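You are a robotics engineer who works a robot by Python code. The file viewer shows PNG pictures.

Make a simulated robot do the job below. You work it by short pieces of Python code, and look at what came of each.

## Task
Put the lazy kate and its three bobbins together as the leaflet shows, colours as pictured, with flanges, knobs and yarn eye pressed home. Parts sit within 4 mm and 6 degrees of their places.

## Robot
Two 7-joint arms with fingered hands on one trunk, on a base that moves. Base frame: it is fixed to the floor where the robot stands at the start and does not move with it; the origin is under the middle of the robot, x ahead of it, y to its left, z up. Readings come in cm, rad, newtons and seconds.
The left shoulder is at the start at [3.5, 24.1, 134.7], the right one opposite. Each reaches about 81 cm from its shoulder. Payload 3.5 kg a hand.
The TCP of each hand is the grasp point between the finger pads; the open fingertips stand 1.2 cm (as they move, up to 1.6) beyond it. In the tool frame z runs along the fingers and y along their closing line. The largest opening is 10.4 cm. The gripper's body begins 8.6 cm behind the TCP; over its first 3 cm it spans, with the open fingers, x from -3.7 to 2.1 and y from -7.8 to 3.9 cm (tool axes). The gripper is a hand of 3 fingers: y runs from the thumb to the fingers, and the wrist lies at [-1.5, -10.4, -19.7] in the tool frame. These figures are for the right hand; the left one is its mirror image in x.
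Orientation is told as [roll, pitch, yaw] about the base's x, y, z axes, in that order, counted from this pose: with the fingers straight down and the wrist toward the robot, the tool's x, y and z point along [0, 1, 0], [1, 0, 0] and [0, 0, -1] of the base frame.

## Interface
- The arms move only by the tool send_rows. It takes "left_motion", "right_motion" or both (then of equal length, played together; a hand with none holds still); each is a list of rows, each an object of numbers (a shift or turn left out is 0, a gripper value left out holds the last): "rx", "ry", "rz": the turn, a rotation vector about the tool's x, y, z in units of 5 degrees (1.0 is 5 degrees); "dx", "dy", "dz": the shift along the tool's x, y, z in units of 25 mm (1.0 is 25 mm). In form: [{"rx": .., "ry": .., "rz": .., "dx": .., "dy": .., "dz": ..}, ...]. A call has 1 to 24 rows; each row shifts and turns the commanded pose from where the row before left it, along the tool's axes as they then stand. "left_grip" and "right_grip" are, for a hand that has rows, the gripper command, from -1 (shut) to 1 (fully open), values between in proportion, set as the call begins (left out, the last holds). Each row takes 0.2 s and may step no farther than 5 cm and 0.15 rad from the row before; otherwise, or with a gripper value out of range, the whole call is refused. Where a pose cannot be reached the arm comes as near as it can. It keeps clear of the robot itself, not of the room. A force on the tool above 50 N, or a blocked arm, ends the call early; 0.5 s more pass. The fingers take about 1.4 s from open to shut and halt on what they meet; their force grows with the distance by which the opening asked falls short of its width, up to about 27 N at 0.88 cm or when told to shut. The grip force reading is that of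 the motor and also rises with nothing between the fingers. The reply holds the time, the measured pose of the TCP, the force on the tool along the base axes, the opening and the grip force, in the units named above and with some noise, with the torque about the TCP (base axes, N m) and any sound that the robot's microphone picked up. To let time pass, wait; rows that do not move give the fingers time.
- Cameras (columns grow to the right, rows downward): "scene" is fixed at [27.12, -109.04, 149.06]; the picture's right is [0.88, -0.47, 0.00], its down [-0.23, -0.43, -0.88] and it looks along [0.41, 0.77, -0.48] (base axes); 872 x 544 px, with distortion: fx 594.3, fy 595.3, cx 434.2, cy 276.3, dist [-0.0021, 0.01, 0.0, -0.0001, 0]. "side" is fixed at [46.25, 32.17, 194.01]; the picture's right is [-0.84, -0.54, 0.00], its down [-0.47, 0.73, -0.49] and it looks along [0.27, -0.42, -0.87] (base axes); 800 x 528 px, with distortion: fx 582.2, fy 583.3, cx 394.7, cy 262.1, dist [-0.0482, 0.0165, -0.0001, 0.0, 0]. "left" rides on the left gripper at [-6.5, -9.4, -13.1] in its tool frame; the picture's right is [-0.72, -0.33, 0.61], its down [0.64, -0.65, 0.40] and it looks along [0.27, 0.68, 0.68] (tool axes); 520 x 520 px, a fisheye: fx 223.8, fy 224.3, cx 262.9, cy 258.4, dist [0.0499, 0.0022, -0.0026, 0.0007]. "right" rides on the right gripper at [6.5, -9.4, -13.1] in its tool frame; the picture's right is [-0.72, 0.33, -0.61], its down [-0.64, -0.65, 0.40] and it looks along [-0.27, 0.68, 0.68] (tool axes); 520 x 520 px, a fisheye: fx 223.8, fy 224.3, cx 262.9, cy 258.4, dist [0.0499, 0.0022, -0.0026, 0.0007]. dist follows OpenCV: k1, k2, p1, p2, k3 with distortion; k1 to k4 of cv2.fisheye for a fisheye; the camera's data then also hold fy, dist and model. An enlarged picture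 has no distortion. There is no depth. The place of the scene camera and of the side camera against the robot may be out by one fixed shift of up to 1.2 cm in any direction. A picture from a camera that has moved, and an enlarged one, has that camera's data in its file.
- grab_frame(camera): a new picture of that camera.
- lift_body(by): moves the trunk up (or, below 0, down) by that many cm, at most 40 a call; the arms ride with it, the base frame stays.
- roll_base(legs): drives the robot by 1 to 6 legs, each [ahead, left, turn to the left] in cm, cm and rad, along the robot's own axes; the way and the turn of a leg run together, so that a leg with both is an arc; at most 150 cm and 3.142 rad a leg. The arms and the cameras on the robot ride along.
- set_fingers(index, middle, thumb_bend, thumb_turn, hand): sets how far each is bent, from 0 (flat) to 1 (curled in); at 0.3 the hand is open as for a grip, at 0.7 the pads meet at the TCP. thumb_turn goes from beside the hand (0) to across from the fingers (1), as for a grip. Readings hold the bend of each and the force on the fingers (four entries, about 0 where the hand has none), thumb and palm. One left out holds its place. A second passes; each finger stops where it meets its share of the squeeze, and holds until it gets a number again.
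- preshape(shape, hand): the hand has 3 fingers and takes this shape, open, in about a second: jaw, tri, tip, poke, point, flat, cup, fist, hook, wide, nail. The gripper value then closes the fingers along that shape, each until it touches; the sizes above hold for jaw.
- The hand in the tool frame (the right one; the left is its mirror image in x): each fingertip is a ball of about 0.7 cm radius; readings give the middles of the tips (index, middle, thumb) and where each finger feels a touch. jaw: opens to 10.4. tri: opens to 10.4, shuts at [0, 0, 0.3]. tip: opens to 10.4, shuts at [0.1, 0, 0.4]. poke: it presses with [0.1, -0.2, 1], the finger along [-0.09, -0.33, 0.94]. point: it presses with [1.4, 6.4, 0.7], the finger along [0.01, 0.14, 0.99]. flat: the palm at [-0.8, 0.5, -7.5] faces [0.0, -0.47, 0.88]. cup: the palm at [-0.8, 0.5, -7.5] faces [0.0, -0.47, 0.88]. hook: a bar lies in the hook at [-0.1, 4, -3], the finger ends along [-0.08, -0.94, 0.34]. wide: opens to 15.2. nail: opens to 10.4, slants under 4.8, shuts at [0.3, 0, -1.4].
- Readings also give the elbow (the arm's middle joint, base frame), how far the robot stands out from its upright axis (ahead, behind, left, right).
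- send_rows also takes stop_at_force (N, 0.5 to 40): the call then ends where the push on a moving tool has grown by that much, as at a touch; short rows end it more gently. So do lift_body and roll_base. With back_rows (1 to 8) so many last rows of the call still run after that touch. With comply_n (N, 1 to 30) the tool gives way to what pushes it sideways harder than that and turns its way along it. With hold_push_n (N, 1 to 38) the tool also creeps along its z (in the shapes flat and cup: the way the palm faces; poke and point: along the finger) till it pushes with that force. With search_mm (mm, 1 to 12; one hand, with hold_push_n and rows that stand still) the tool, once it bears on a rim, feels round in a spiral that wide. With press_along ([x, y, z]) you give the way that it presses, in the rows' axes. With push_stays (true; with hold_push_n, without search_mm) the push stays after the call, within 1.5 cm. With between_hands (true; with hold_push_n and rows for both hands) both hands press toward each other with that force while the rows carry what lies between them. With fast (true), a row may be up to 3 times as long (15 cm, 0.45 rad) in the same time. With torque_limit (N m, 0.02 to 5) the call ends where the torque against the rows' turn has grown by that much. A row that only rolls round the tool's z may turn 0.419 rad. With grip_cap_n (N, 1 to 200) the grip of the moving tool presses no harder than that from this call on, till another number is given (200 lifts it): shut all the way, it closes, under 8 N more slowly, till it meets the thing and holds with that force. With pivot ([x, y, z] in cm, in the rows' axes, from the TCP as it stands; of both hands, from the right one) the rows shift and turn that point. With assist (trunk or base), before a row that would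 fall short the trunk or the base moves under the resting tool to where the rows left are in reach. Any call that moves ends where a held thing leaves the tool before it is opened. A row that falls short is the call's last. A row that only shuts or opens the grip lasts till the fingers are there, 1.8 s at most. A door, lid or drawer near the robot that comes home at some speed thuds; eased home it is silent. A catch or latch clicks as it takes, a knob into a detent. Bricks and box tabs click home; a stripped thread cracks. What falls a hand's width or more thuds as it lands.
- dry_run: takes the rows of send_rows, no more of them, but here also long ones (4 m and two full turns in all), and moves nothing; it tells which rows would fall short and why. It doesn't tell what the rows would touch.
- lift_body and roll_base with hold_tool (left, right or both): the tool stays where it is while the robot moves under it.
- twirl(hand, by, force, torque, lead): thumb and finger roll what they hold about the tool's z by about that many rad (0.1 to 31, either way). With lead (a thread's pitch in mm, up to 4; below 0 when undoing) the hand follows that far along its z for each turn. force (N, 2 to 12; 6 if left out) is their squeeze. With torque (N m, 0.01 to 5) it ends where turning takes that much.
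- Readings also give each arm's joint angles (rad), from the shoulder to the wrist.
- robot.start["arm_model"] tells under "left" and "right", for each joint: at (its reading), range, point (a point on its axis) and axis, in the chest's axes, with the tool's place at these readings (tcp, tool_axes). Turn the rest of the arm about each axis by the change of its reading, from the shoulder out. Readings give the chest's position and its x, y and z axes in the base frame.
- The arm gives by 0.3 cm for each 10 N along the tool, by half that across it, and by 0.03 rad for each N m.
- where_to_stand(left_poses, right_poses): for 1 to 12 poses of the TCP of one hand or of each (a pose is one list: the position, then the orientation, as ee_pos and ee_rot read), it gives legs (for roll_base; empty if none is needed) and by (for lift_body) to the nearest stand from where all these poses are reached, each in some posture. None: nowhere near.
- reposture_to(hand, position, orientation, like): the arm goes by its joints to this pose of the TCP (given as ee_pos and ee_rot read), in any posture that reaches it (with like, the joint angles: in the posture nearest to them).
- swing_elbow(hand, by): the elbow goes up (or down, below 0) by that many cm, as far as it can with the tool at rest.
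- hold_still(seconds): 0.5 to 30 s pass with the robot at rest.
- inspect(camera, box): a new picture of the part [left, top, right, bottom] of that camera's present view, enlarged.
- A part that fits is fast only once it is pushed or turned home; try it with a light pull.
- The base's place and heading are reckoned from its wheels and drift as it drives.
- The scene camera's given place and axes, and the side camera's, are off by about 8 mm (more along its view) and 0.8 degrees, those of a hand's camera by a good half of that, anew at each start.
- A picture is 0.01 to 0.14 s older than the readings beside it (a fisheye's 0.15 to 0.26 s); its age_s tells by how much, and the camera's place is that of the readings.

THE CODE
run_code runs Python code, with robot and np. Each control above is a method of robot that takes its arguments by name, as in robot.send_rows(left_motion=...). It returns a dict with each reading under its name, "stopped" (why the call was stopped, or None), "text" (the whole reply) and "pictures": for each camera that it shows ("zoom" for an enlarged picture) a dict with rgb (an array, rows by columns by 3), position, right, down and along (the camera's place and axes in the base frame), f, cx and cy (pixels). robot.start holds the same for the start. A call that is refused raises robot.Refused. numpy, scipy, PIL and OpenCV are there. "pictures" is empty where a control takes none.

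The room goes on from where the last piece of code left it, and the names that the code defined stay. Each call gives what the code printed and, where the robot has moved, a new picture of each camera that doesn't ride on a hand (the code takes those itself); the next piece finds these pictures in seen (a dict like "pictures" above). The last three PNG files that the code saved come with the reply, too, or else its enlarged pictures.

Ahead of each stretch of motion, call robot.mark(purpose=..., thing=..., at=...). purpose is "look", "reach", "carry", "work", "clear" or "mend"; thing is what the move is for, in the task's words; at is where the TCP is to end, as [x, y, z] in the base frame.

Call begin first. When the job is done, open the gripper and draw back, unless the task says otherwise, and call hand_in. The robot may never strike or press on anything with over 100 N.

Request:
begin()

```text
The code runs in /workdir/runs/start0.
t: 0.0
left_ee_pos: [45.6, 2.01, 130.54]
left_ee_rot: [-0.001, 0.0, -0.001]
left_wrist_force: [-0.1, 0.3, -0.5]
left_ft_torque: [-0.01, 0.02, 0.01]
left_gripper_width: 10.38
left_gripper_force: 0.0
left_shape: jaw
left_bend: [0.3, 0.3, 0.3, 0.97]
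left_finger forces: [0.1, 0.0, 0.1, 0.0, 0.1, 0.0]
left_fingertips: [[-0.63, 5.79, 0.36], [1.09, 5.87, 0.39], [-0.03, -5.88, 0.16]]
left_joint angles: [1.609, 0.204, -1.037, 1.796, 0.972, -2.011, 1.279]
left_elbow: [33.73, 27.69, 135.88]
right_ee_pos: [35.74, -44.06, 116.27]
right_ee_rot: [0.0, 0.001, 0.001]
right_wrist_force: [0.6, -0.4, 0.2]
right_ft_torque: [0.01, -0.03, 0.0]
right_gripper_width: 10.33
right_gripper_force: 0.1
right_shape: jaw
right_bend: [0.3, 0.3, 0.3, 0.97]
right_finger forces: [0.0, 0.0, 0.0, 0.1, 0.1, 0.0]
right_fingertips: [[0.66, 5.85, 0.32], [-1.12, 5.92, 0.45], [-0.08, -5.95, 0.18]]
right_joint angles: [0.056, 2.398, -0.607, 2.236, 1.361, -0.113, 0.864]
right_elbow: [5.76, -45.66, 155.98]
trunk travel left (down, up): [-44.2, 31.2]
robot x, y, heading: [0.02, -0.18, -0.002]
stands out: [53.1, 24.0, 34.0, 53.1]
chest position: [1.48, -0.09, 134.83]
chest axes: [[0.9991, 0.0, -0.042], [0.0, 1.0, 0.0], [0.042, 0.0, 0.9991]]
at 0 s; pictures: scene, side
```

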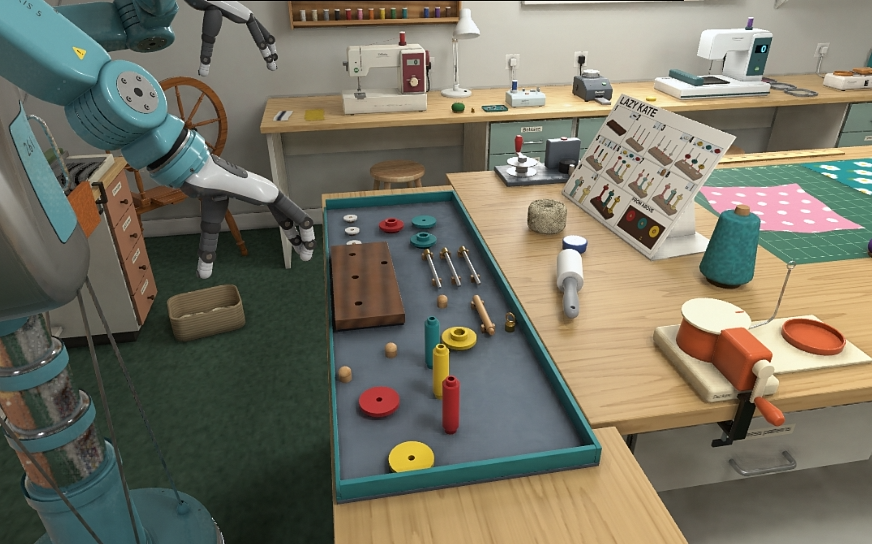

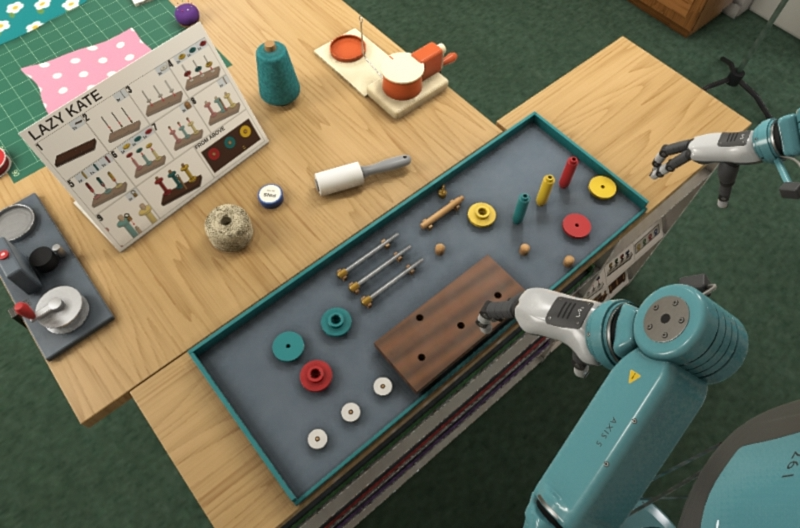

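```python
from PIL import Image
import cv2
def save(p,name):
    Image.fromarray(p['rgb']).save(name)
r=robot.inspect(camera='side',box=[10,15,280,255]); save(r['pictures']['zoom'],'a.png')
print(r['text'])
print({k:(v if k!='rgb' else v.shape) for k,v in r['pictures']['zoom'].items()})
r=robot.inspect(camera='scene',box=[555,85,745,265]); save(r['pictures']['zoom'],'b.png')
print(robot.start.keys())
print(robot.start['arm_model'])
```

```text
2.14 times; it has an f, cx and cy of its own
{'position': array([ 46.25,  32.17, 194.01]), 'right': array([-0.8431, -0.5378,  0.    ]), 'down': array([-0.4673,  0.7326, -0.4949]), 'along': array([ 0.2661, -0.4172, -0.869 ]), 'f': 1243.8, 'cx': 899.4, 'cy': 539.8, 'age_s': 0.074, 'rgb': (525, 800, 3)}
dict_keys(['stopped', 'text', 't', 'left_ee_pos', 'left_ee_rot', 'left_wrist_force', 'left_ft_torque', 'left_gripper_width', 'left_gripper_force', 'left_shape', 'left_bend', 'left_finger forces', 'left_fingertips', 'left_joint angles', 'left_elbow', 'right_ee_pos', 'right_ee_rot', 'right_wrist_force', 'right_ft_torque', 'right_gripper_width', 'right_gripper_force', 'right_shape', 'right_bend', 'right_finger forces', 'right_fingertips', 'right_joint angles', 'right_elbow', 'trunk travel left (down, up)', 'robot x, y, heading', 'stands out', 'chest position', 'chest axes', 'pictures', 'arm_model'])
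{'left': {'at': [1.60902, 0.20368, -1.03673, 1.79629, 0.97215, -2.0101, 1.2788], 'range': [[-1.15192, 2.96706], [-0.40143, 2.56563], [-2.56563, 2.56563], [0.03491, 2.51327], [-2.86234, 2.86234], [-2.00713, 2.00713], [-3.00197, 3.00197]], 'point': [[2.0, 17.35, 0.0], [2.0, 24.05, 0.0], [10.85, 25.88, 0.34], [31.96, 27.73, 2.61], [34.19, 20.03, 7.44], [32.9, 3.62, 16.79], [36.39, 3.62, 12.54]], 'axis': [[0.0, -1.0, 0.0], [-0.0382, 0.0, 0.9993], [-0.9786, -0.2022, -0.0374], [0.1357, -0.4985, -0.8562], [0.0683, 0.8669, -0.4939], [-0.74, -0.288, -0.6079], [-0.6347, -0.0003, 0.7728]], 'slides': [False, False, False, False, False, False, False], 'tcp': [44.16, 2.12, -2.48], 'tool_axes': [[-0.0004, 1.0, 0.0001], [0.9991, 0.0004, 0.0418], [0.0418, 0.0001, -0.9991]]}, 'right': {'at': [0.05603, 2.39791, -0.6072, 2.23489, 1.36153, -0.11414, 0.86359], 'range': [[-1.15192, 2.96706], [-0.40143, 2.56563], [-2.56563, 2.56563], [0.03491, 2.51327], [-2.86234, 2.86234], [-2.00713, 2.00713], [-3.00197, 3.00197]], 'point': [[2.0, -17.35, 0.0], [2.0, -24.05, 0.0], [1.63, -30.18, 6.65], [3.17, -45.68, 21.19], [10.7, -47.18, 15.83], [23.73, -45.54, 2.19], [27.22, -45.54, -2.06]], 'axis': [[0.0, -1.0, 0.0], [-0.9984, 0.0, -0.056], [-0.0412, -0.677, 0.7348], [0.5385, 0.6044, 0.5871], [0.6882, 0.0867, -0.7204], [0.5875, -0.6492, 0.4831], [0.6352, 0.0001, -0.7723]], 'slides': [False, False, False, False, False, False, False], 'tcp': [35.0, -44.03, -17.07], 'tool_axes': [[-0.0006, 1.0, -0.0004], [0.9991, 0.0006, 0.0425], [0.0425, -0.0004, -0.9991]]}}
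at 0 s; pictures: a.png, b.png
```

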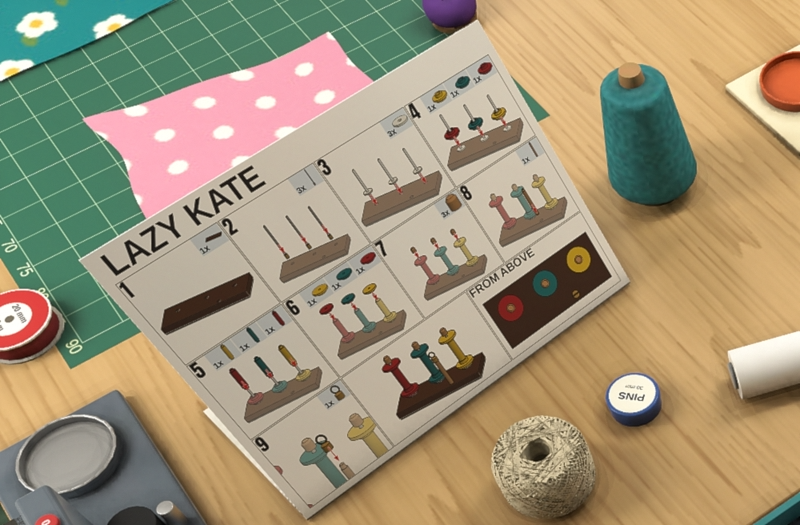

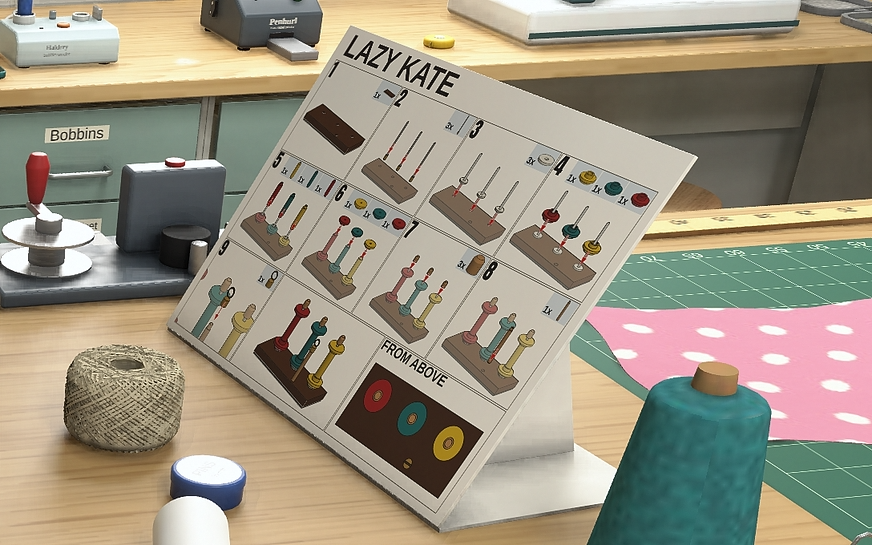

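```python
def zoom(cam,box):
    return robot.inspect(camera=cam,box=[int(b) for b in box])['pictures']['zoom']
def ray(p,u,v):
    if 'dist' in p and p.get('dist') is not None and np.any(p['dist']):
        K=np.array([[p['f'],0,p['cx']],[0,p.get('fy',p['f']),p['cy']],[0,0,1.]])
        d=np.array(p['dist'],float)
        pt=np.array([[[u,v]]],float)
        if len(d)==4: n=cv2.fisheye.undistortPoints(pt,K,d)[0,0]
        else: n=cv2.undistortPoints(pt,K,d)[0,0]
    else:
        n=np.array([(u-p['cx'])/p['f'],(v-p['cy'])/p.get('fy',p['f'])])
    d=np.array(p['along'])+n[0]*np.array(p['right'])+n[1]*np.array(p['down'])
    return np.array(p['position'],float),d/np.linalg.norm(d)
def proj(p,X):
    X=np.atleast_2d(np.array(X,float))-p['position']
    R=np.array([p['right'],p['down'],p['along']])
    c=X@R.T
    K=np.array([[p['f'],0,p['cx']],[0,p.get('fy',p['f']),p['cy']],[0,0,1.]])
    if 'dist' in p and p.get('dist') is not None and np.any(p['dist']):
        d=np.array(p['dist'],float)
        if len(d)==4: o=cv2.fisheye.projectPoints(c.reshape(-1,1,3),np.zeros(3),np.zeros(3),K,d)[0]
        else: o=cv2.projectPoints(c.reshape(-1,1,3),np.zeros(3),np.zeros(3),K,d)[0]
        return o.reshape(-1,2)
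    return np.c_[K[0,0]*c[:,0]/c[:,2]+K[0,2],K[1,1]*c[:,1]/c[:,2]+K[1,2]]
def tri(*rays):
    A=np.zeros((3,3));b=np.zeros(3)
    for o,d in rays:
        M=np.eye(3)-np.outer(d,d);A+=M;b+=M@o
    X=np.linalg.solve(A,b)
    return X,[round(float(np.linalg.norm(np.cross(X-o,d))),2) for o,d in rays]
def onz(p,u,v,z):
    o,d=ray(p,u,v); return o+d*(z-o[2])/d[2]
S0=robot.start['pictures']
print({k:(v if k!='rgb' else v.shape) for k,v in S0['side'].items()})
pz=zoom('side',[10,15,280,255])
corn=[(80,259),(478,21),(630,283),(309,519)]
C3=[ray(pz,*c)[0]+100*ray(pz,*c)[1] for c in corn]
W,H=1800,1350
out=np.zeros((H,W,3),float);wt=np.zeros((H,W))
for bx in range(15,270,80):
  for by in range(15,250,55):
    p=zoom('side',[bx,by,bx+110,by+73])
    src=proj(p,C3).astype(np.float32)
    M=cv2.getPerspectiveTransform(src,np.float32([[0,0],[W,0],[W,H],[0,H]]))
    im=cv2.warpPerspective(p['rgb'],M,(W,H),flags=cv2.INTER_CUBIC)
    m=np.zeros(p['rgb'].shape[:2],np.float32);m[5:-5,5:-5]=1
    m=cv2.warpPerspective(m,M,(W,H))
    out+=im*m[...,None];wt+=m
out=(out/np.maximum(wt,1e-3)[...,None]).clip(0,255).astype(np.uint8)
leaf=out
Image.fromarray(out[150:950,:950]).save('a.png');Image.fromarray(out[150:950,880:]).save('b.png');Image.fromarray(out[900:]).save('c.png')
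```

```text
{'position': array([ 46.25,  32.17, 194.01]), 'right': array([-0.8431, -0.5378,  0.    ]), 'down': array([-0.4673,  0.7326, -0.4949]), 'along': array([ 0.2661, -0.4172, -0.869 ]), 'f': 582.2, 'cx': 394.7, 'cy': 262.1, 'fy': 583.3, 'dist': array([-0.0482,  0.0165, -0.0001,  0.    ,  0.    ]), 'model': 'radial', 'age_s': 0.074, 'rgb': (528, 800, 3)}
at 0 s; pictures: a.png, b.png, c.png
```

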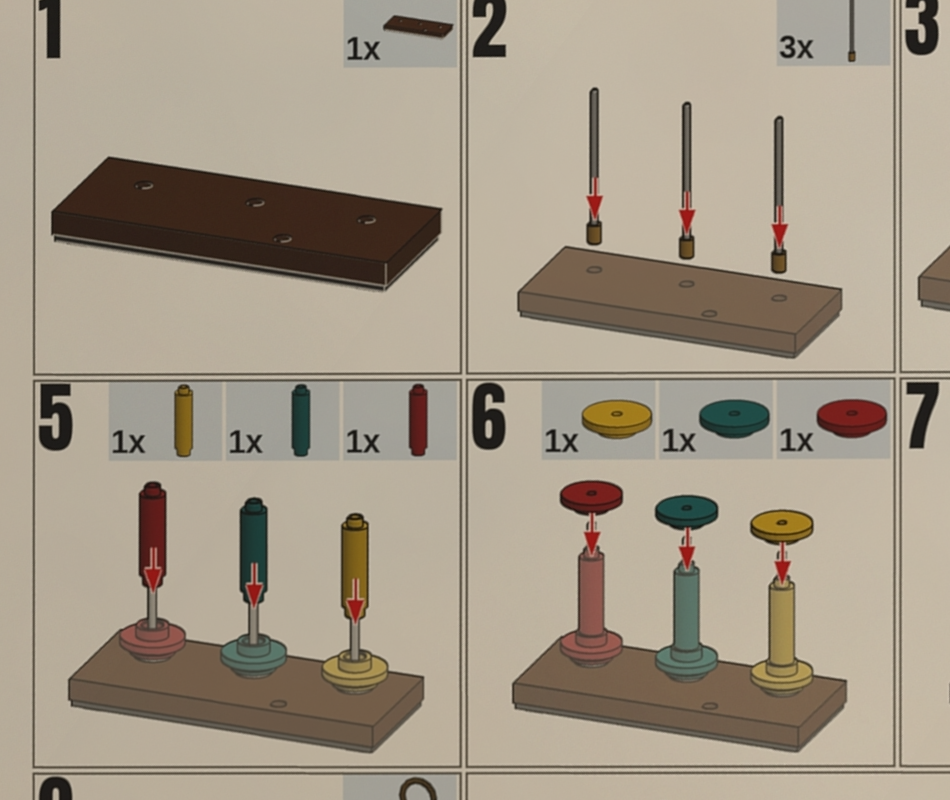

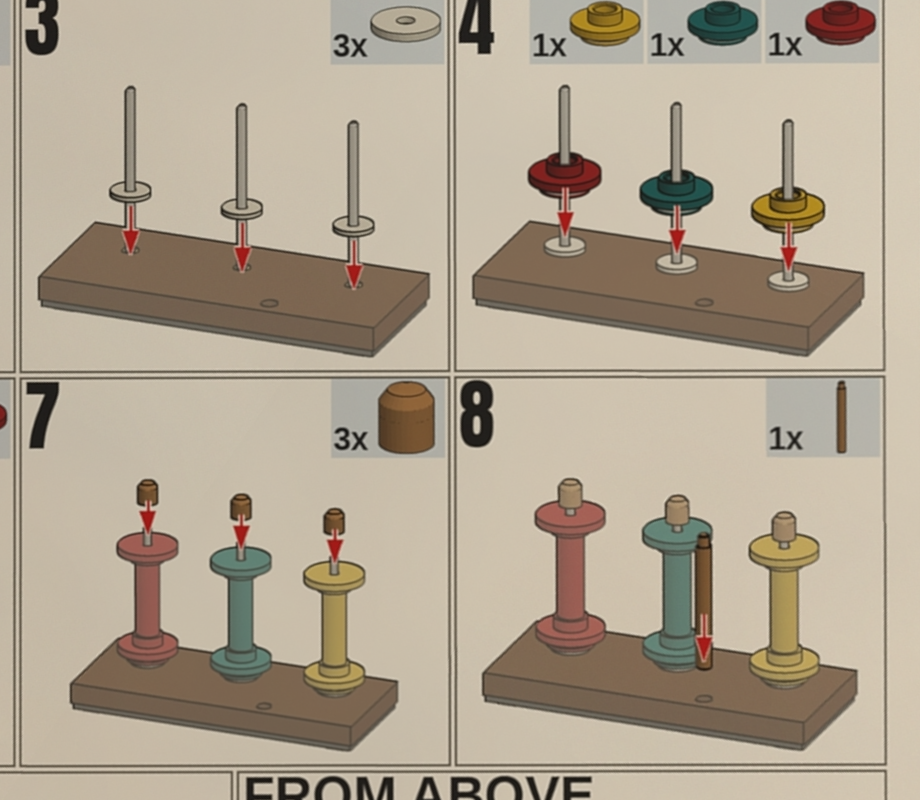

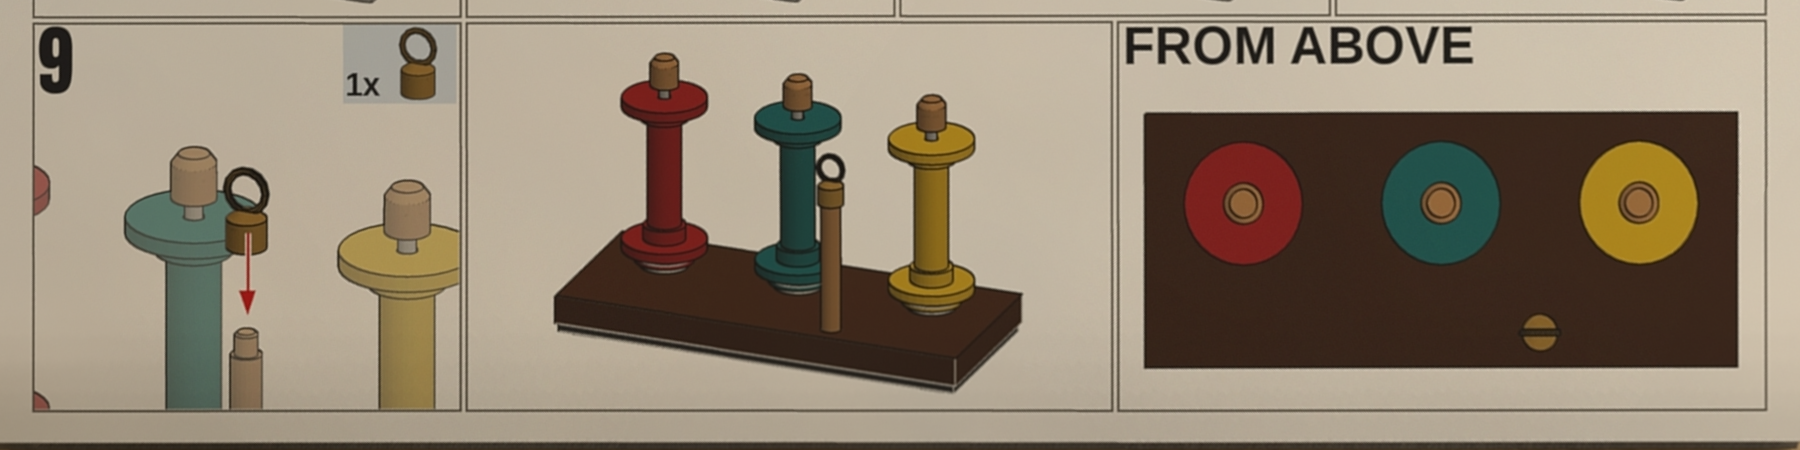

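```python
Z={}
Z['s1']=zoom('side',[320,170,520,320]); save(Z['s1'],'a.png')
Z['s2']=zoom('side',[450,130,650,280]); save(Z['s2'],'b.png')
Z['s3']=zoom('side',[250,290,490,460]); save(Z['s3'],'c.png')
```

```text
at 0 s; pictures: a.png, b.png, c.png
```

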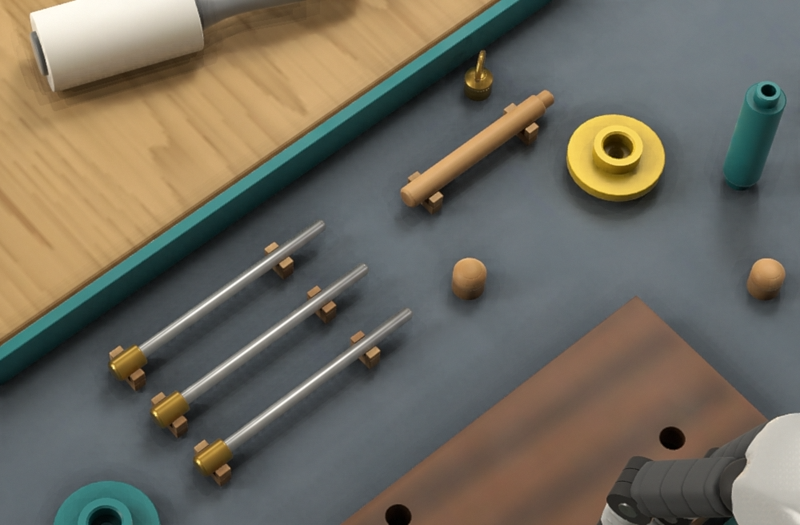

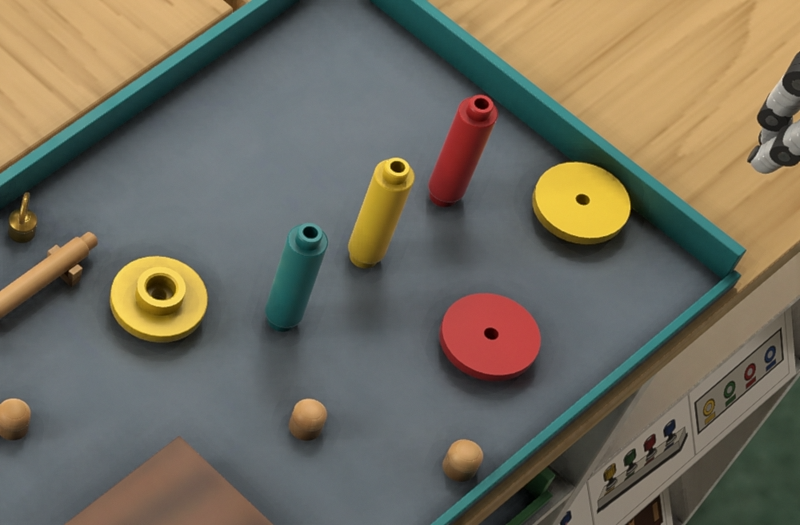

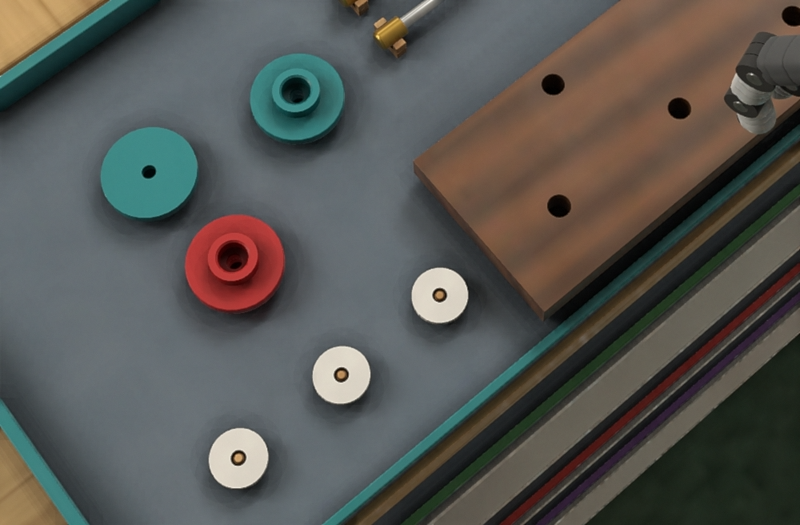

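```python
Z['c1']=zoom('scene',[325,200,505,310]); save(Z['c1'],'a.png')
Z['c2']=zoom('scene',[380,270,550,375]); save(Z['c2'],'b.png')
Z['c3']=zoom('scene',[320,330,540,480]); save(Z['c3'],'c.png')
```

```text
at 0 s; pictures: a.png, b.png, c.png
```

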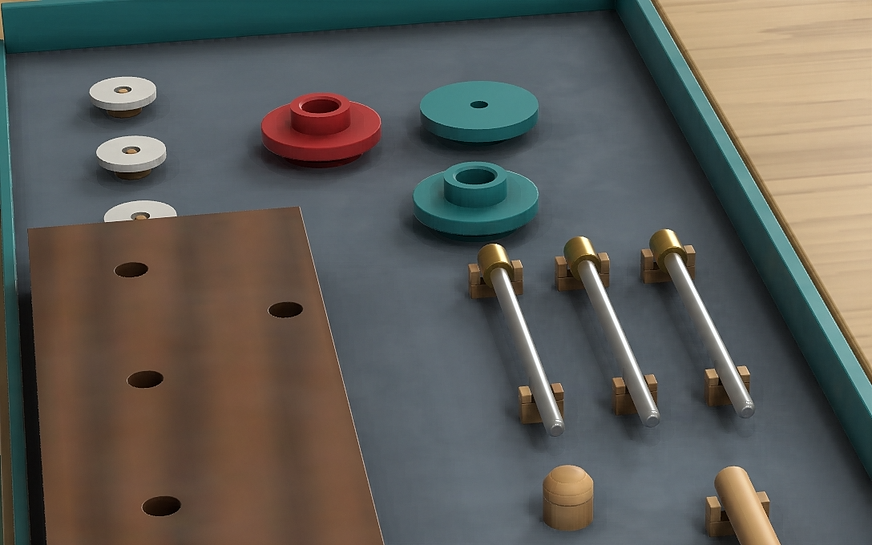

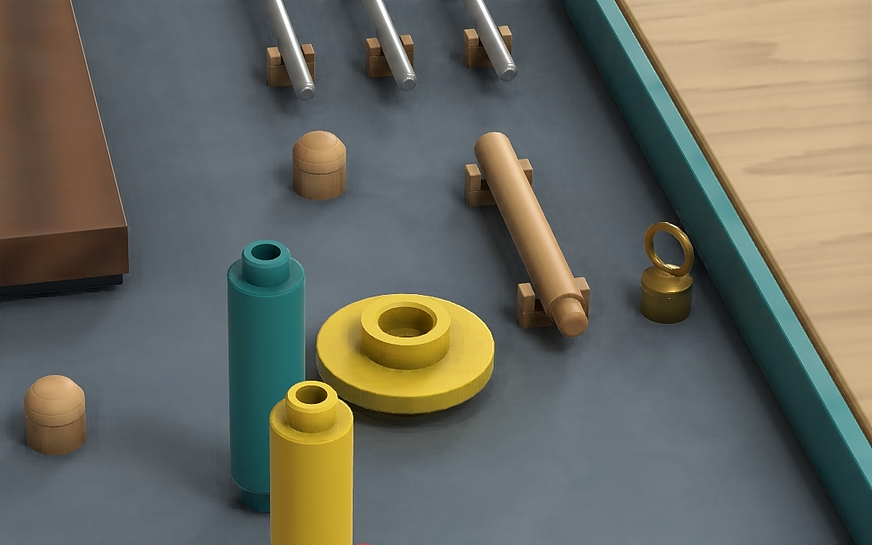

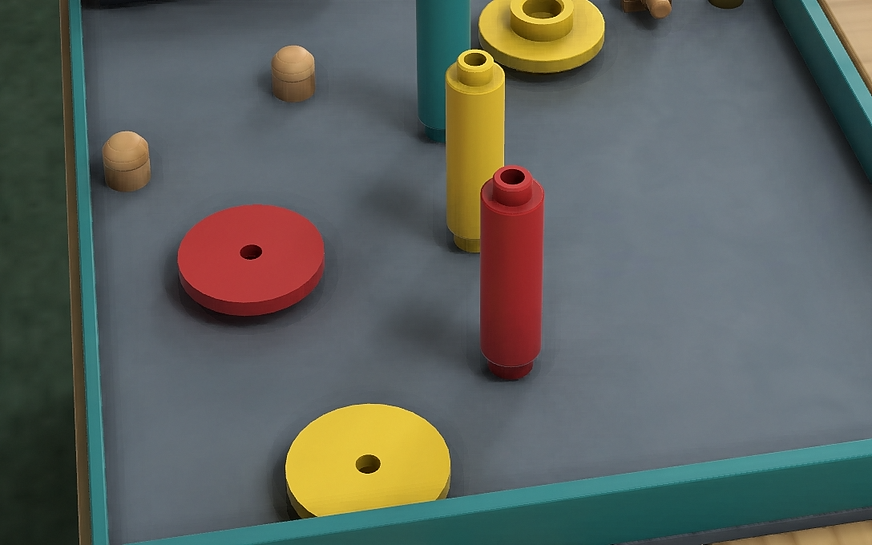

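```python
np.set_printoptions(precision=2,suppress=True,linewidth=150)
pairs={
'holeA':(('s3',559,205),('c1',131,269.5)),
'holeB':(('s3',679,108),('c1',145,379)),
'holeC':(('s1',672,438),('c1',161.5,506)),
'holeP':(('s3',553,84),('c1',285,309.5)),
'w1':(('s3',238,458),('c1',123,90)),
'w2':(('s3',341.5,374.5),('c1',131,150.5)),
'w3':(('s3',439.5,295),('c1',140,215.5)),
'redL':(('s3',233,256),('c1',320,105)),
'tealL':(('s3',296,90),('c1',476,175)),
'tealU':(('s3',149,172),('c1',479.5,104)),
'yelL':(('s1',617.5,146),('c2',405.5,319)),
'redU':(('s2',491,333.5),('c3',251,252)),
'yelU':(('s2',583,199.5),('c3',368,464)),
'tealC':(('s2',310,233),('c2',266,252)),
'yelC':(('s2',397,166),('c3',475,59.5)),
'redC':(('s2',482,103.5),('c3',512,177)),
'rod1tip':(('s1',409,313),('c1',556,430)),
'rod2tip':(('s1',365,268),('c1',653,420)),
'rod3tip':(('s1',323,225),('c1',746,411)),
'rod1ft':(('s1',212,457),('c1',494,261)),
'rod2ft':(('s1',170,410),('c1',580,253)),
'rod3ft':(('s1',128,363),('c1',667,246)),
'posttip':(('s1',549,97),('c2',574,323)),
'postend':(('s1',408,198),('c2',491,147)),
'k1':(('s1',470,270),('c2',319,140)),
'k2':(('s2',310,411),('c3',293,54)),
'k3':(('s2',465,452),('c3',126,141)),
'eye':(('s1',481,63),('c2',669,249)),
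'corner1':(('s1',636,296),('c2',127,226)),
'corner2':(('s3',414,162),('c1',300,207)),
'corner3':(('s3',543,316),('c1',28,229)),
}
P={}
for k,(a,b) in pairs.items():
    X,e=tri(ray(Z[a[0]],*a[1:]),ray(Z[b[0]],*b[1:]));P[k]=X;print(k,X,e)
L0=robot.grab_frame(camera='left')['pictures']['left'];R0=robot.grab_frame(camera='right')['pictures']['right']
Image.fromarray(np.hstack([L0['rgb'],R0['rgb']])).resize((2080,1040),Image.LANCZOS).save('a.png')
print({k:v for k,v in L0.items() if k!='rgb'})
```

```text
holeA [63.08 -2.47 92.73] [0.74, 0.74]
holeB [ 60.11 -11.84  92.68] [0.72, 0.72]
holeC [ 57.12 -21.26  92.65] [0.72, 0.72]
holeP [67.48 -9.06 92.72] [0.72, 0.72]
w1 [70.92 19.65 91.13] [0.81, 0.81]
w2 [68.66 12.59 91.1 ] [0.79, 0.79]
w3 [66.44  5.58 91.11] [0.78, 0.78]
redL [77.8  10.47 92.4 ] [0.78, 0.78]
tealL [80.88 -0.32 92.37] [0.78, 0.78]
tealU [85.61  8.7  91.49] [0.81, 0.81]
yelL [ 69.01 -37.3   92.31] [0.67, 0.67]
redU [ 50.71 -45.67  91.33] [0.7, 0.7]
yelU [ 49.9  -58.14  91.4 ] [0.68, 0.68]
tealC [ 62.05 -40.74  99.03] [0.66, 0.66]
yelC [ 59.82 -47.85  99.07] [0.61, 0.61]
redC [ 57.52 -54.91  99.1 ] [0.62, 0.62]
rod1tip [ 73.97 -21.09  91.21] [0.73, 0.73]
rod2tip [ 77.74 -22.32  91.27] [0.74, 0.74]
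rod3tip [ 81.41 -23.51  91.3 ] [0.72, 0.72]
rod1ft [78.39 -7.05 91.51] [0.74, 0.74]
rod2ft [82.06 -8.24 91.54] [0.77, 0.77]
rod3ft [85.83 -9.47 91.53] [0.78, 0.78]
posttip [ 74.55 -38.95  91.36] [0.68, 0.68]
postend [ 78.07 -27.86  91.31] [0.67, 0.67]
k1 [ 72.29 -25.2   91.82] [0.72, 0.72]
k2 [ 57.53 -34.57  91.72] [0.72, 0.72]
k3 [ 48.65 -36.91  91.65] [0.73, 0.73]
eye [ 78.95 -38.11  92.52] [0.57, 0.57]
corner1 [ 63.1  -28.33  92.65] [0.71, 0.71]
corner2 [72.   -0.16 92.68] [0.81, 0.81]
corner3 [60.47  3.78 92.57] [0.83, 0.83]
{'position': array([ 36.26,  -4.19, 143.72]), 'right': array([-0.33, -0.72, -0.61]), 'down': array([-0.65,  0.64, -0.41]), 'along': array([ 0.68,  0.27, -0.68]), 'f': 223.8, 'cx': 262.9, 'cy': 258.4, 'fy': 224.3, 'dist': array([ 0.05,  0.  , -0.  ,  0.  ]), 'model': 'fisheye', 'age_s': 0.179}
at 0 s; pictures: none, as the robot has not moved
```

View /workdir/runs/start0/a.png

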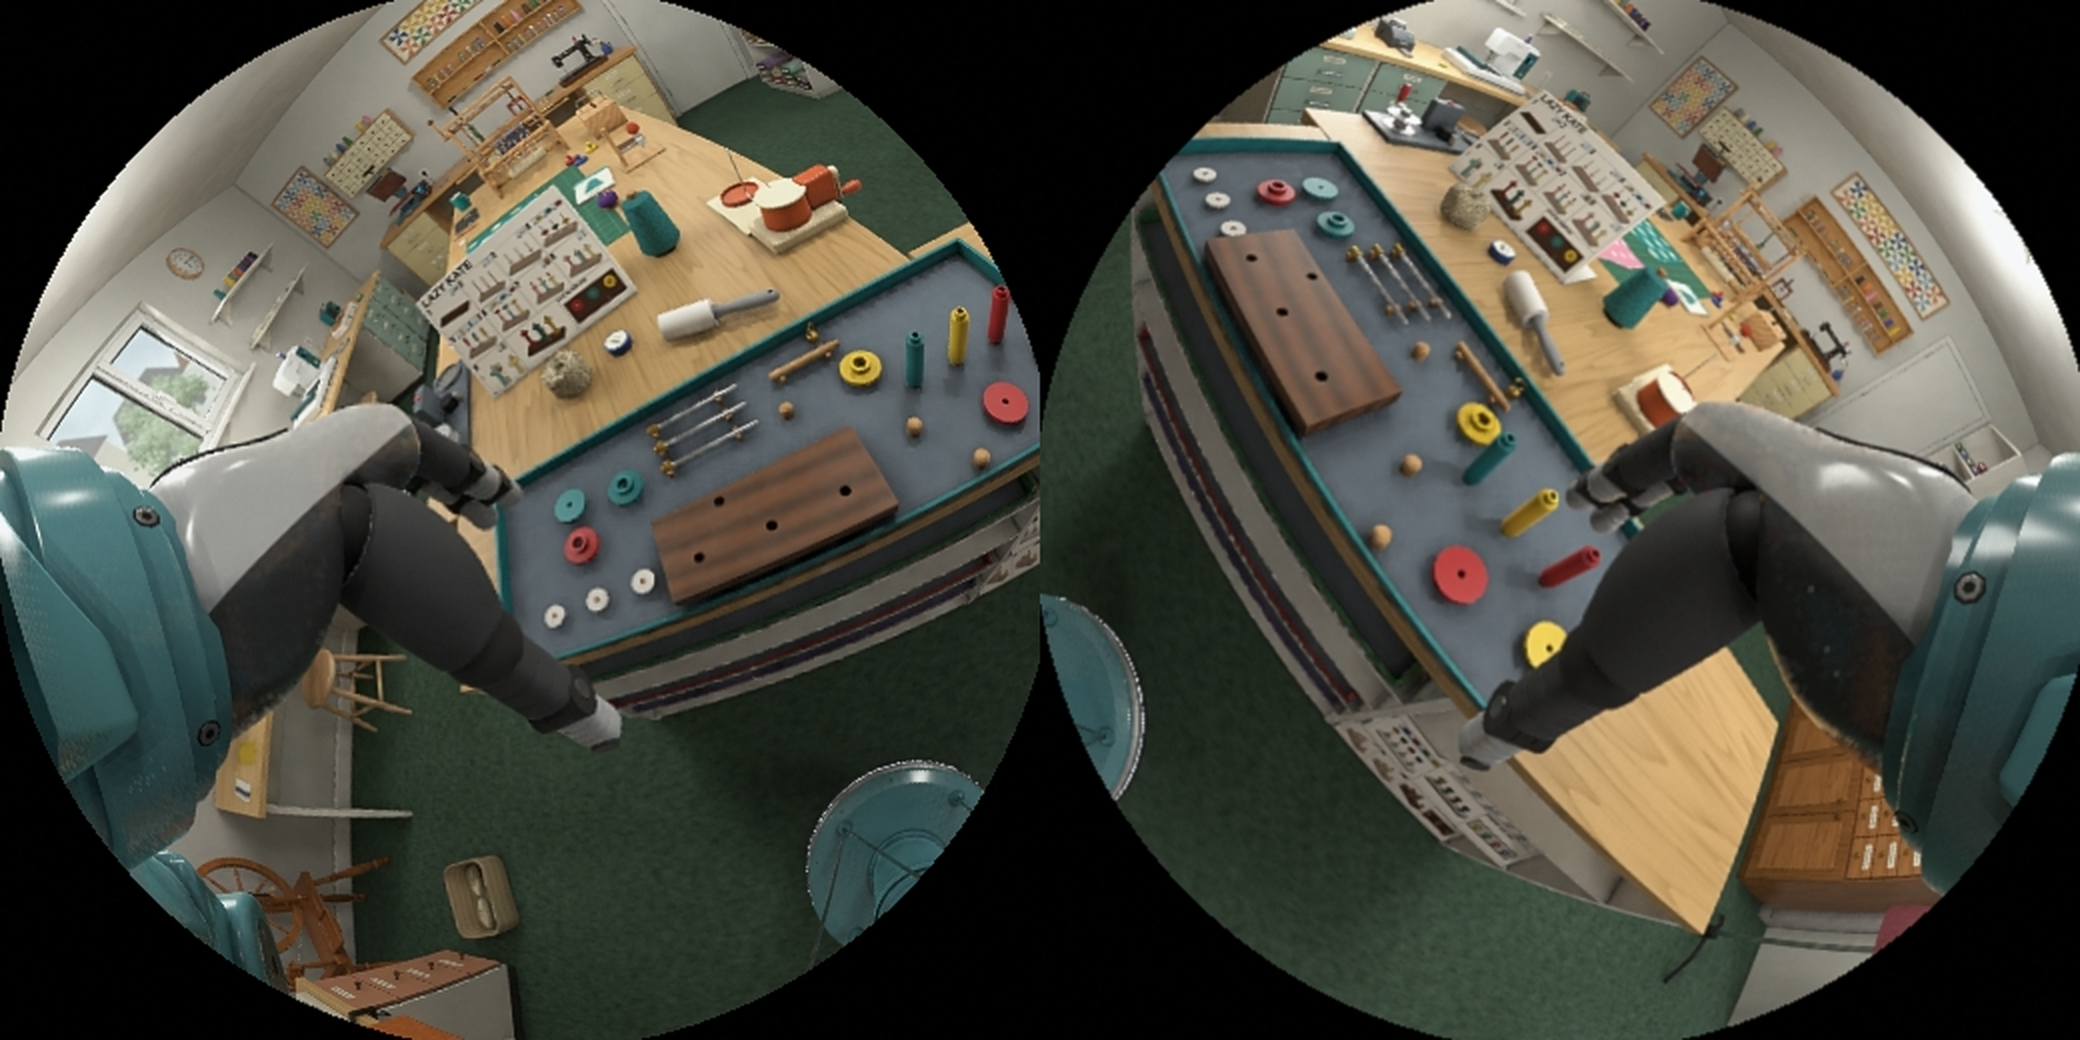

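```python
p=zoom('scene',[150,140,350,290]); save(p,'a.png')
p=zoom('side',[630,110,790,220]); save(p,'b.png')
p=zoom('scene',[170,0,300,85]); save(p,'c.png')
print([m for m in dir(robot) if not m.startswith('_')])
```

```text
['Refused', 'start']
at 0 s; pictures: a.png, b.png, c.png
```

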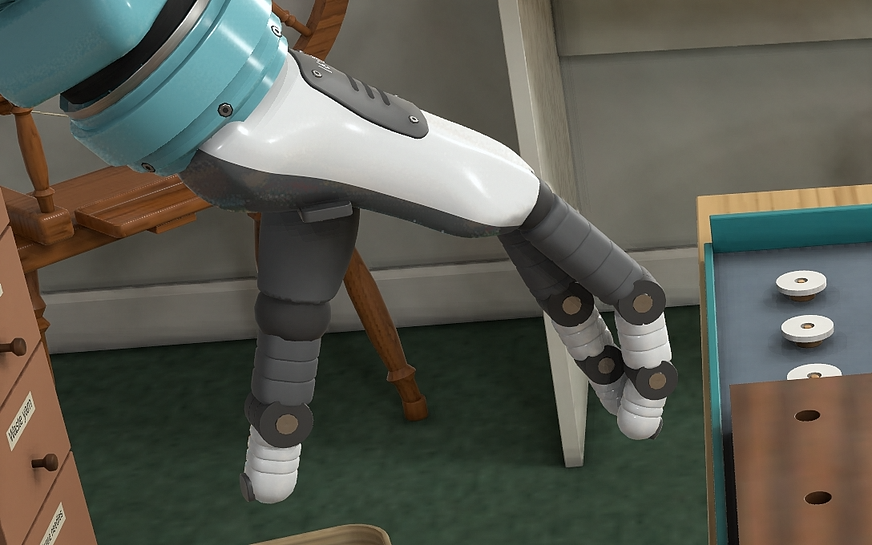

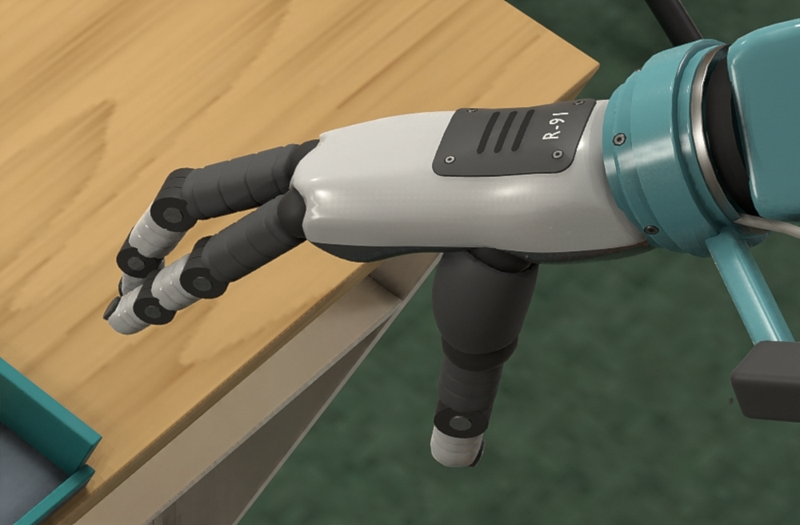

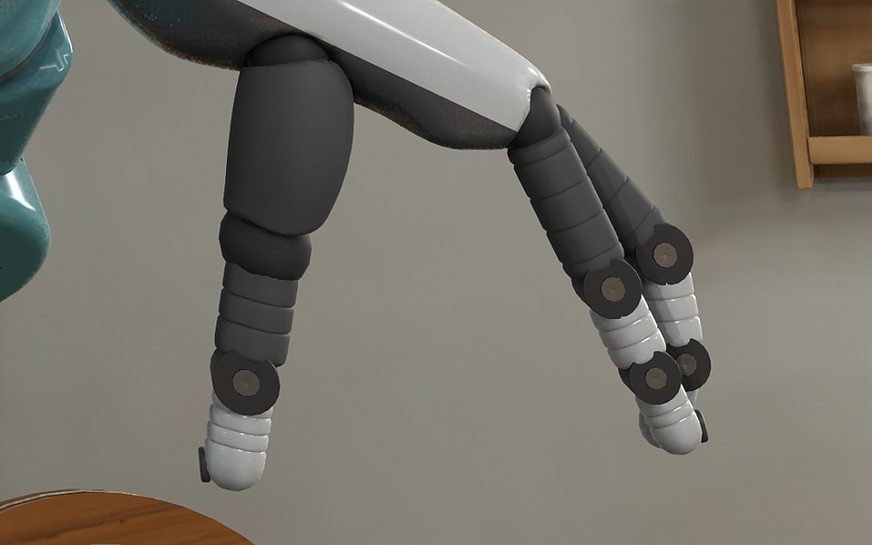

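```python
from scipy.spatial.transform import Rotation as Rot, Slerp
from scipy.optimize import least_squares
from scipy.ndimage import map_coordinates, gaussian_filter
R00=np.array([[0,1,0],[1,0,0],[0,0,-1.]]).T
def rpy2R(e): return Rot.from_euler('xyz',e).as_matrix()@R00
def R2rpy(R): return Rot.from_matrix(R@R00.T).as_euler('xyz')
for i in range(4):
    r=robot.inspect(camera='left',box=[300,200,450,310]); p=r['pictures']['zoom']
    np.set_printoptions(precision=4)
    print(list(r.keys()) if i==0 else '',{k:v for k,v in p.items() if k!='rgb'},p['rgb'].shape)
print(r['text'])
save(p,'a.png')
r=robot.grab_frame(camera='left');print(r.keys(),r['text'], {k:v for k,v in r['pictures']['left'].items() if k!='rgb'})
np.set_printoptions(precision=2)
```

```text
['stopped', 'text', '2.55 times; it has an f, cx and cy of its own', 'pictures'] {'position': array([ 36.26,  -4.19, 143.72]), 'right': array([-0.3254, -0.72  , -0.6131]), 'down': array([-0.6527,  0.6401, -0.4054]), 'along': array([ 0.6843,  0.2681, -0.6782]), 'f': 571.6, 'cx': -95.5, 'cy': 271.6, 'age_s': 0.179} (520, 520, 3)
 {'position': array([ 36.26,  -4.19, 143.72]), 'right': array([-0.3254, -0.72  , -0.6131]), 'down': array([-0.6527,  0.6401, -0.4054]), 'along': array([ 0.6843,  0.2681, -0.6782]), 'f': 571.6, 'cx': -95.5, 'cy': 271.6, 'age_s': 0.179} (520, 520, 3)
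 {'position': array([ 36.26,  -4.19, 143.72]), 'right': array([-0.3254, -0.72  , -0.6131]), 'down': array([-0.6527,  0.6401, -0.4054]), 'along': array([ 0.6843,  0.2681, -0.6782]), 'f': 571.6, 'cx': -95.5, 'cy': 271.6, 'age_s': 0.179} (520, 520, 3)
 {'position': array([ 36.26,  -4.19, 143.72]), 'right': array([-0.3254, -0.72  , -0.6131]), 'down': array([-0.6527,  0.6401, -0.4054]), 'along': array([ 0.6843,  0.2681, -0.6782]), 'f': 571.6, 'cx': -95.5, 'cy': 271.6, 'age_s': 0.179} (520, 520, 3)
2.55 times; it has an f, cx and cy of its own
dict_keys(['stopped', 'text', 'taken', 'pictures']) taken {'position': array([ 36.26,  -4.19, 143.72]), 'right': array([-0.3254, -0.72  , -0.6131]), 'down': array([-0.6527,  0.6401, -0.4054]), 'along': array([ 0.6843,  0.2681, -0.6782]), 'f': 223.8, 'cx': 262.9, 'cy': 258.4, 'fy': 224.3, 'dist': array([ 0.0499,  0.0022, -0.0026,  0.0007]), 'model': 'fisheye', 'age_s': 0.179}
at 0 s; pictures: a.png
```

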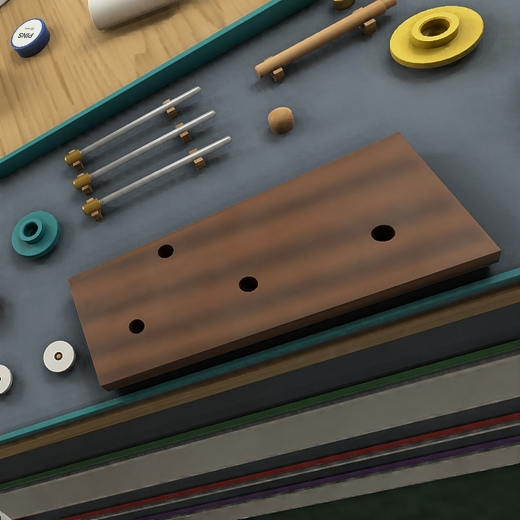

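```python
np.set_printoptions(precision=3)
print(R0['position'],R0['right'],R0['down'],R0['along'],robot.start['right_ee_pos'])
FULL={'scene':S0['scene'],'side':S0['side'],'left':L0,'right':R0}
def circ(C,r,n=(0,0,1),a0=0,a1=2*np.pi,N=72):
    n=np.array(n,float);n/=np.linalg.norm(n)
    e1=np.array([1.,0,0])-n*n[0]
    if np.linalg.norm(e1)<0.3: e1=np.array([0,1.,0])-n*n[1]
    e1/=np.linalg.norm(e1);e2=np.cross(n,e1)
    a=np.linspace(a0,a1,N,endpoint=abs(a1-a0-2*np.pi)>1e-6)
    return np.array(C)+r*(np.outer(np.cos(a),e1)+np.outer(np.sin(a),e2))
def edges(p,uv,nrm,search,sig=0.8):
    key='_g%.1f'%sig
    if key not in p: p[key]=np.stack([gaussian_filter(p['rgb'][...,c].astype(float),sig) for c in range(3)],-1)
    g=p[key]
    s=np.arange(-search,search+.01,0.25)
    pts=uv[:,None,:]+s[None,:,None]*nrm[:,None,:]
    prof=np.stack([map_coordinates(g[...,c],[pts[...,1],pts[...,0]],order=1,mode='nearest') for c in range(3)],-1)
    d=np.linalg.norm(prof[:,4:]-prof[:,:-4],axis=-1); s2=s[2:-2]
    i=d.argmax(1); off=[];st=[]
    for k,j in enumerate(i):
        lo=max(0,j-4);hi=min(d.shape[1],j+5);w=np.maximum(d[k,lo:hi]-0.6*d[k,j],0)
        off.append((w*s2[lo:hi]).sum()/max(w.sum(),1e-9)); st.append(d[k,j] if 0<j<d.shape[1]-1 else 0)
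    H,W=g.shape[:2]
    ok=(uv[:,0]>2)&(uv[:,0]<W-3)&(uv[:,1]>2)&(uv[:,1]<H-3)
    return np.array(off),np.array(st)*ok
def normals(uv):
    t=np.gradient(uv,axis=0);t/=np.linalg.norm(t,axis=1)[:,None]+1e-9
    return np.c_[t[:,1],-t[:,0]]
def fitmodel(views,x0,searches=(6,3,2),minst=4,prior=None):
    # views: list of (picture, fn(x)->list of 3D polylines)
    x=np.array(x0,float)
    for s in searches:
        T=[]
        for p,fn in views:
            t=[]
            for c in fn(x):
                uv=proj(p,c);n=normals(uv);o,st=edges(p,uv,n,s)
                t.append((uv+o[:,None]*n,n,(st>minst)*1.0))
            T.append(t)
        def res(x):
            R=[]
            for (p,fn),t in zip(views,T):
                for c,(q,n,w) in zip(fn(x),t): R.append(((proj(p,c)-q)*n).sum(1)*w)
            if prior is not None: R.append(np.atleast_1d(prior(x)))
            return np.concatenate(R)
        sol=least_squares(res,x,loss='cauchy',f_scale=0.5);x=sol.x
    r=np.abs(sol.fun);r=r[r>0]
    return x,(round(float(np.median(r)),2),len(r),round(float((r<0.7).mean()),2))
def draw(p,curves,scale=1,col=(0,255,0),im=None):
    if im is None:
        im=cv2.resize(p['rgb'],None,fx=scale,fy=scale,interpolation=cv2.INTER_CUBIC) if scale!=1 else p['rgb'].copy()
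    for c in curves:
        for u,v in proj(p,c):
            if np.isfinite(u) and abs(u)<5000 and abs(v)<5000: cv2.circle(im,(int(round((u+.5)*scale-.5)),int(round((v+.5)*scale-.5))),0 if scale==1 else 1,col,-1)
    return im
def zoom_at(cam,X,full=None,mag=6):
    f=full or robot.grab_frame(camera=cam)['pictures'][cam]
    u,v=proj(f,X)[0];H,W=f['rgb'].shape[:2]
    w=W/mag/2;h=H/mag/2
    u=np.clip(u,w,W-w);v=np.clip(v,h,H-h)
    return zoom(cam,[round(u-w),round(v-h),round(u+w),round(v+h)])
def crop(p,X,half,curves=(),scale=2):
    im=draw(p,curves,scale)
    u,v=(proj(p,X)[0]*scale).astype(int);h=int(half*scale)
    im=cv2.copyMakeBorder(im,h,h,h,h,cv2.BORDER_CONSTANT)
    u=int(np.clip(u,0,im.shape[1]-2*h));v=int(np.clip(v,0,im.shape[0]-2*h))
    return im[v:v+2*h,u:u+2*h]
def tile(ims,n):
    h=max(i.shape[0] for i in ims);w=max(i.shape[1] for i in ims)
    ims=[cv2.copyMakeBorder(i,0,h-i.shape[0],0,w-i.shape[1],cv2.BORDER_CONSTANT) for i in ims]
    while len(ims)%n: ims.append(np.zeros_like(ims[0]))
    return np.vstack([np.hstack(ims[i:i+n]) for i in range(0,len(ims),n)])
def sv(im,name): Image.fromarray(im).save(name)
# rough picks in the hand pictures (2x montage coordinates)
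hl={'holeA':(699,556),'holeB':(771,525),'holeC':(845,490),'holeP':(719,500),'w1':(554,615),'w2':(597,599),'w3':(643,580),'redU':(1005,401),'tealU':(569,505),'yelL':(860,361),'tealL':(625,485),'redL':(580,544),'tealC':(915,336),'yelC':(961,311)}
hr={'holeA':(1251,258),'holeB':(1282,311),'holeC':(1321,376),'holeP':(1312,275),'w1':(1204,174),'w2':(1217,200),'w3':(1233,229),'redU':(1460,574),'tealU':(1320,187),'yelL':(1479,417),'tealL':(1335,219),'redL':(1276,186),'tealC':(1510,439),'yelC':(1552,495),'redC':(1595,552),'yelU':(1549,648)}
rough=[]
for k in hl: rough.append(('left',k,ray(L0,hl[k][0]/2-.25,hl[k][1]/2-.25)))
for k in hr: rough.append(('right',k,ray(R0,(hr[k][0]-1040)/2-.25,hr[k][1]/2-.25)))
for k,(a,b) in pairs.items():
    if k in hr:
        rough.append(('side',k,ray(Z[a[0]],*a[1:])));rough.append(('scene',k,ray(Z[b[0]],*b[1:])))
for k in hr:
    rs=[r for c,n,r in rough if n==k and c in('left','right')]
    if len(rs)==2: print(k,tri(*rs),P[k])
```

```text
[ 26.41 -37.42 129.38] [ 0.327 -0.718  0.614] [-0.652 -0.642 -0.403] [ 0.684 -0.269 -0.678] [35.74, -44.06, 116.27]
holeA (array([62.141, -2.048, 91.914]), [0.68, 0.68]) [63.082 -2.466 92.729]
holeB (array([ 59.249, -11.356,  91.863]), [0.54, 0.54]) [ 60.107 -11.84   92.683]
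holeC (array([ 56.337, -20.88 ,  91.726]), [0.49, 0.49]) [ 57.118 -21.259  92.649]
holeP (array([66.487, -8.608, 92.198]), [0.57, 0.57]) [67.479 -9.058 92.724]
w1 (array([69.858, 20.186, 90.14 ]), [0.85, 0.85]) [70.916 19.654 91.128]
w2 (array([67.603, 13.063, 90.1  ]), [0.78, 0.78]) [68.663 12.594 91.101]
w3 (array([65.498,  5.994, 90.103]), [0.72, 0.72]) [66.441  5.584 91.111]
redU (array([ 50.099, -45.552,  90.009]), [0.36, 0.36]) [ 50.714 -45.674  91.327]
tealU (array([84.348,  9.224, 90.843]), [0.66, 0.66]) [85.613  8.705 91.494]
yelL (array([ 67.859, -36.484,  91.865]), [0.59, 0.59]) [ 69.008 -37.297  92.312]
tealL (array([78.98 ,  0.023, 91.844]), [0.67, 0.67]) [80.875 -0.317 92.373]
redL (array([76.054, 10.678, 91.761]), [0.66, 0.66]) [77.795 10.472 92.402]
tealC (array([ 61.59 , -40.464,  97.843]), [0.24, 0.24]) [ 62.05  -40.744  99.026]
yelC (array([ 59.175, -47.404,  98.205]), [0.23, 0.23]) [ 59.816 -47.85   99.072]
at 0 s; pictures: none, as the robot has not moved
```

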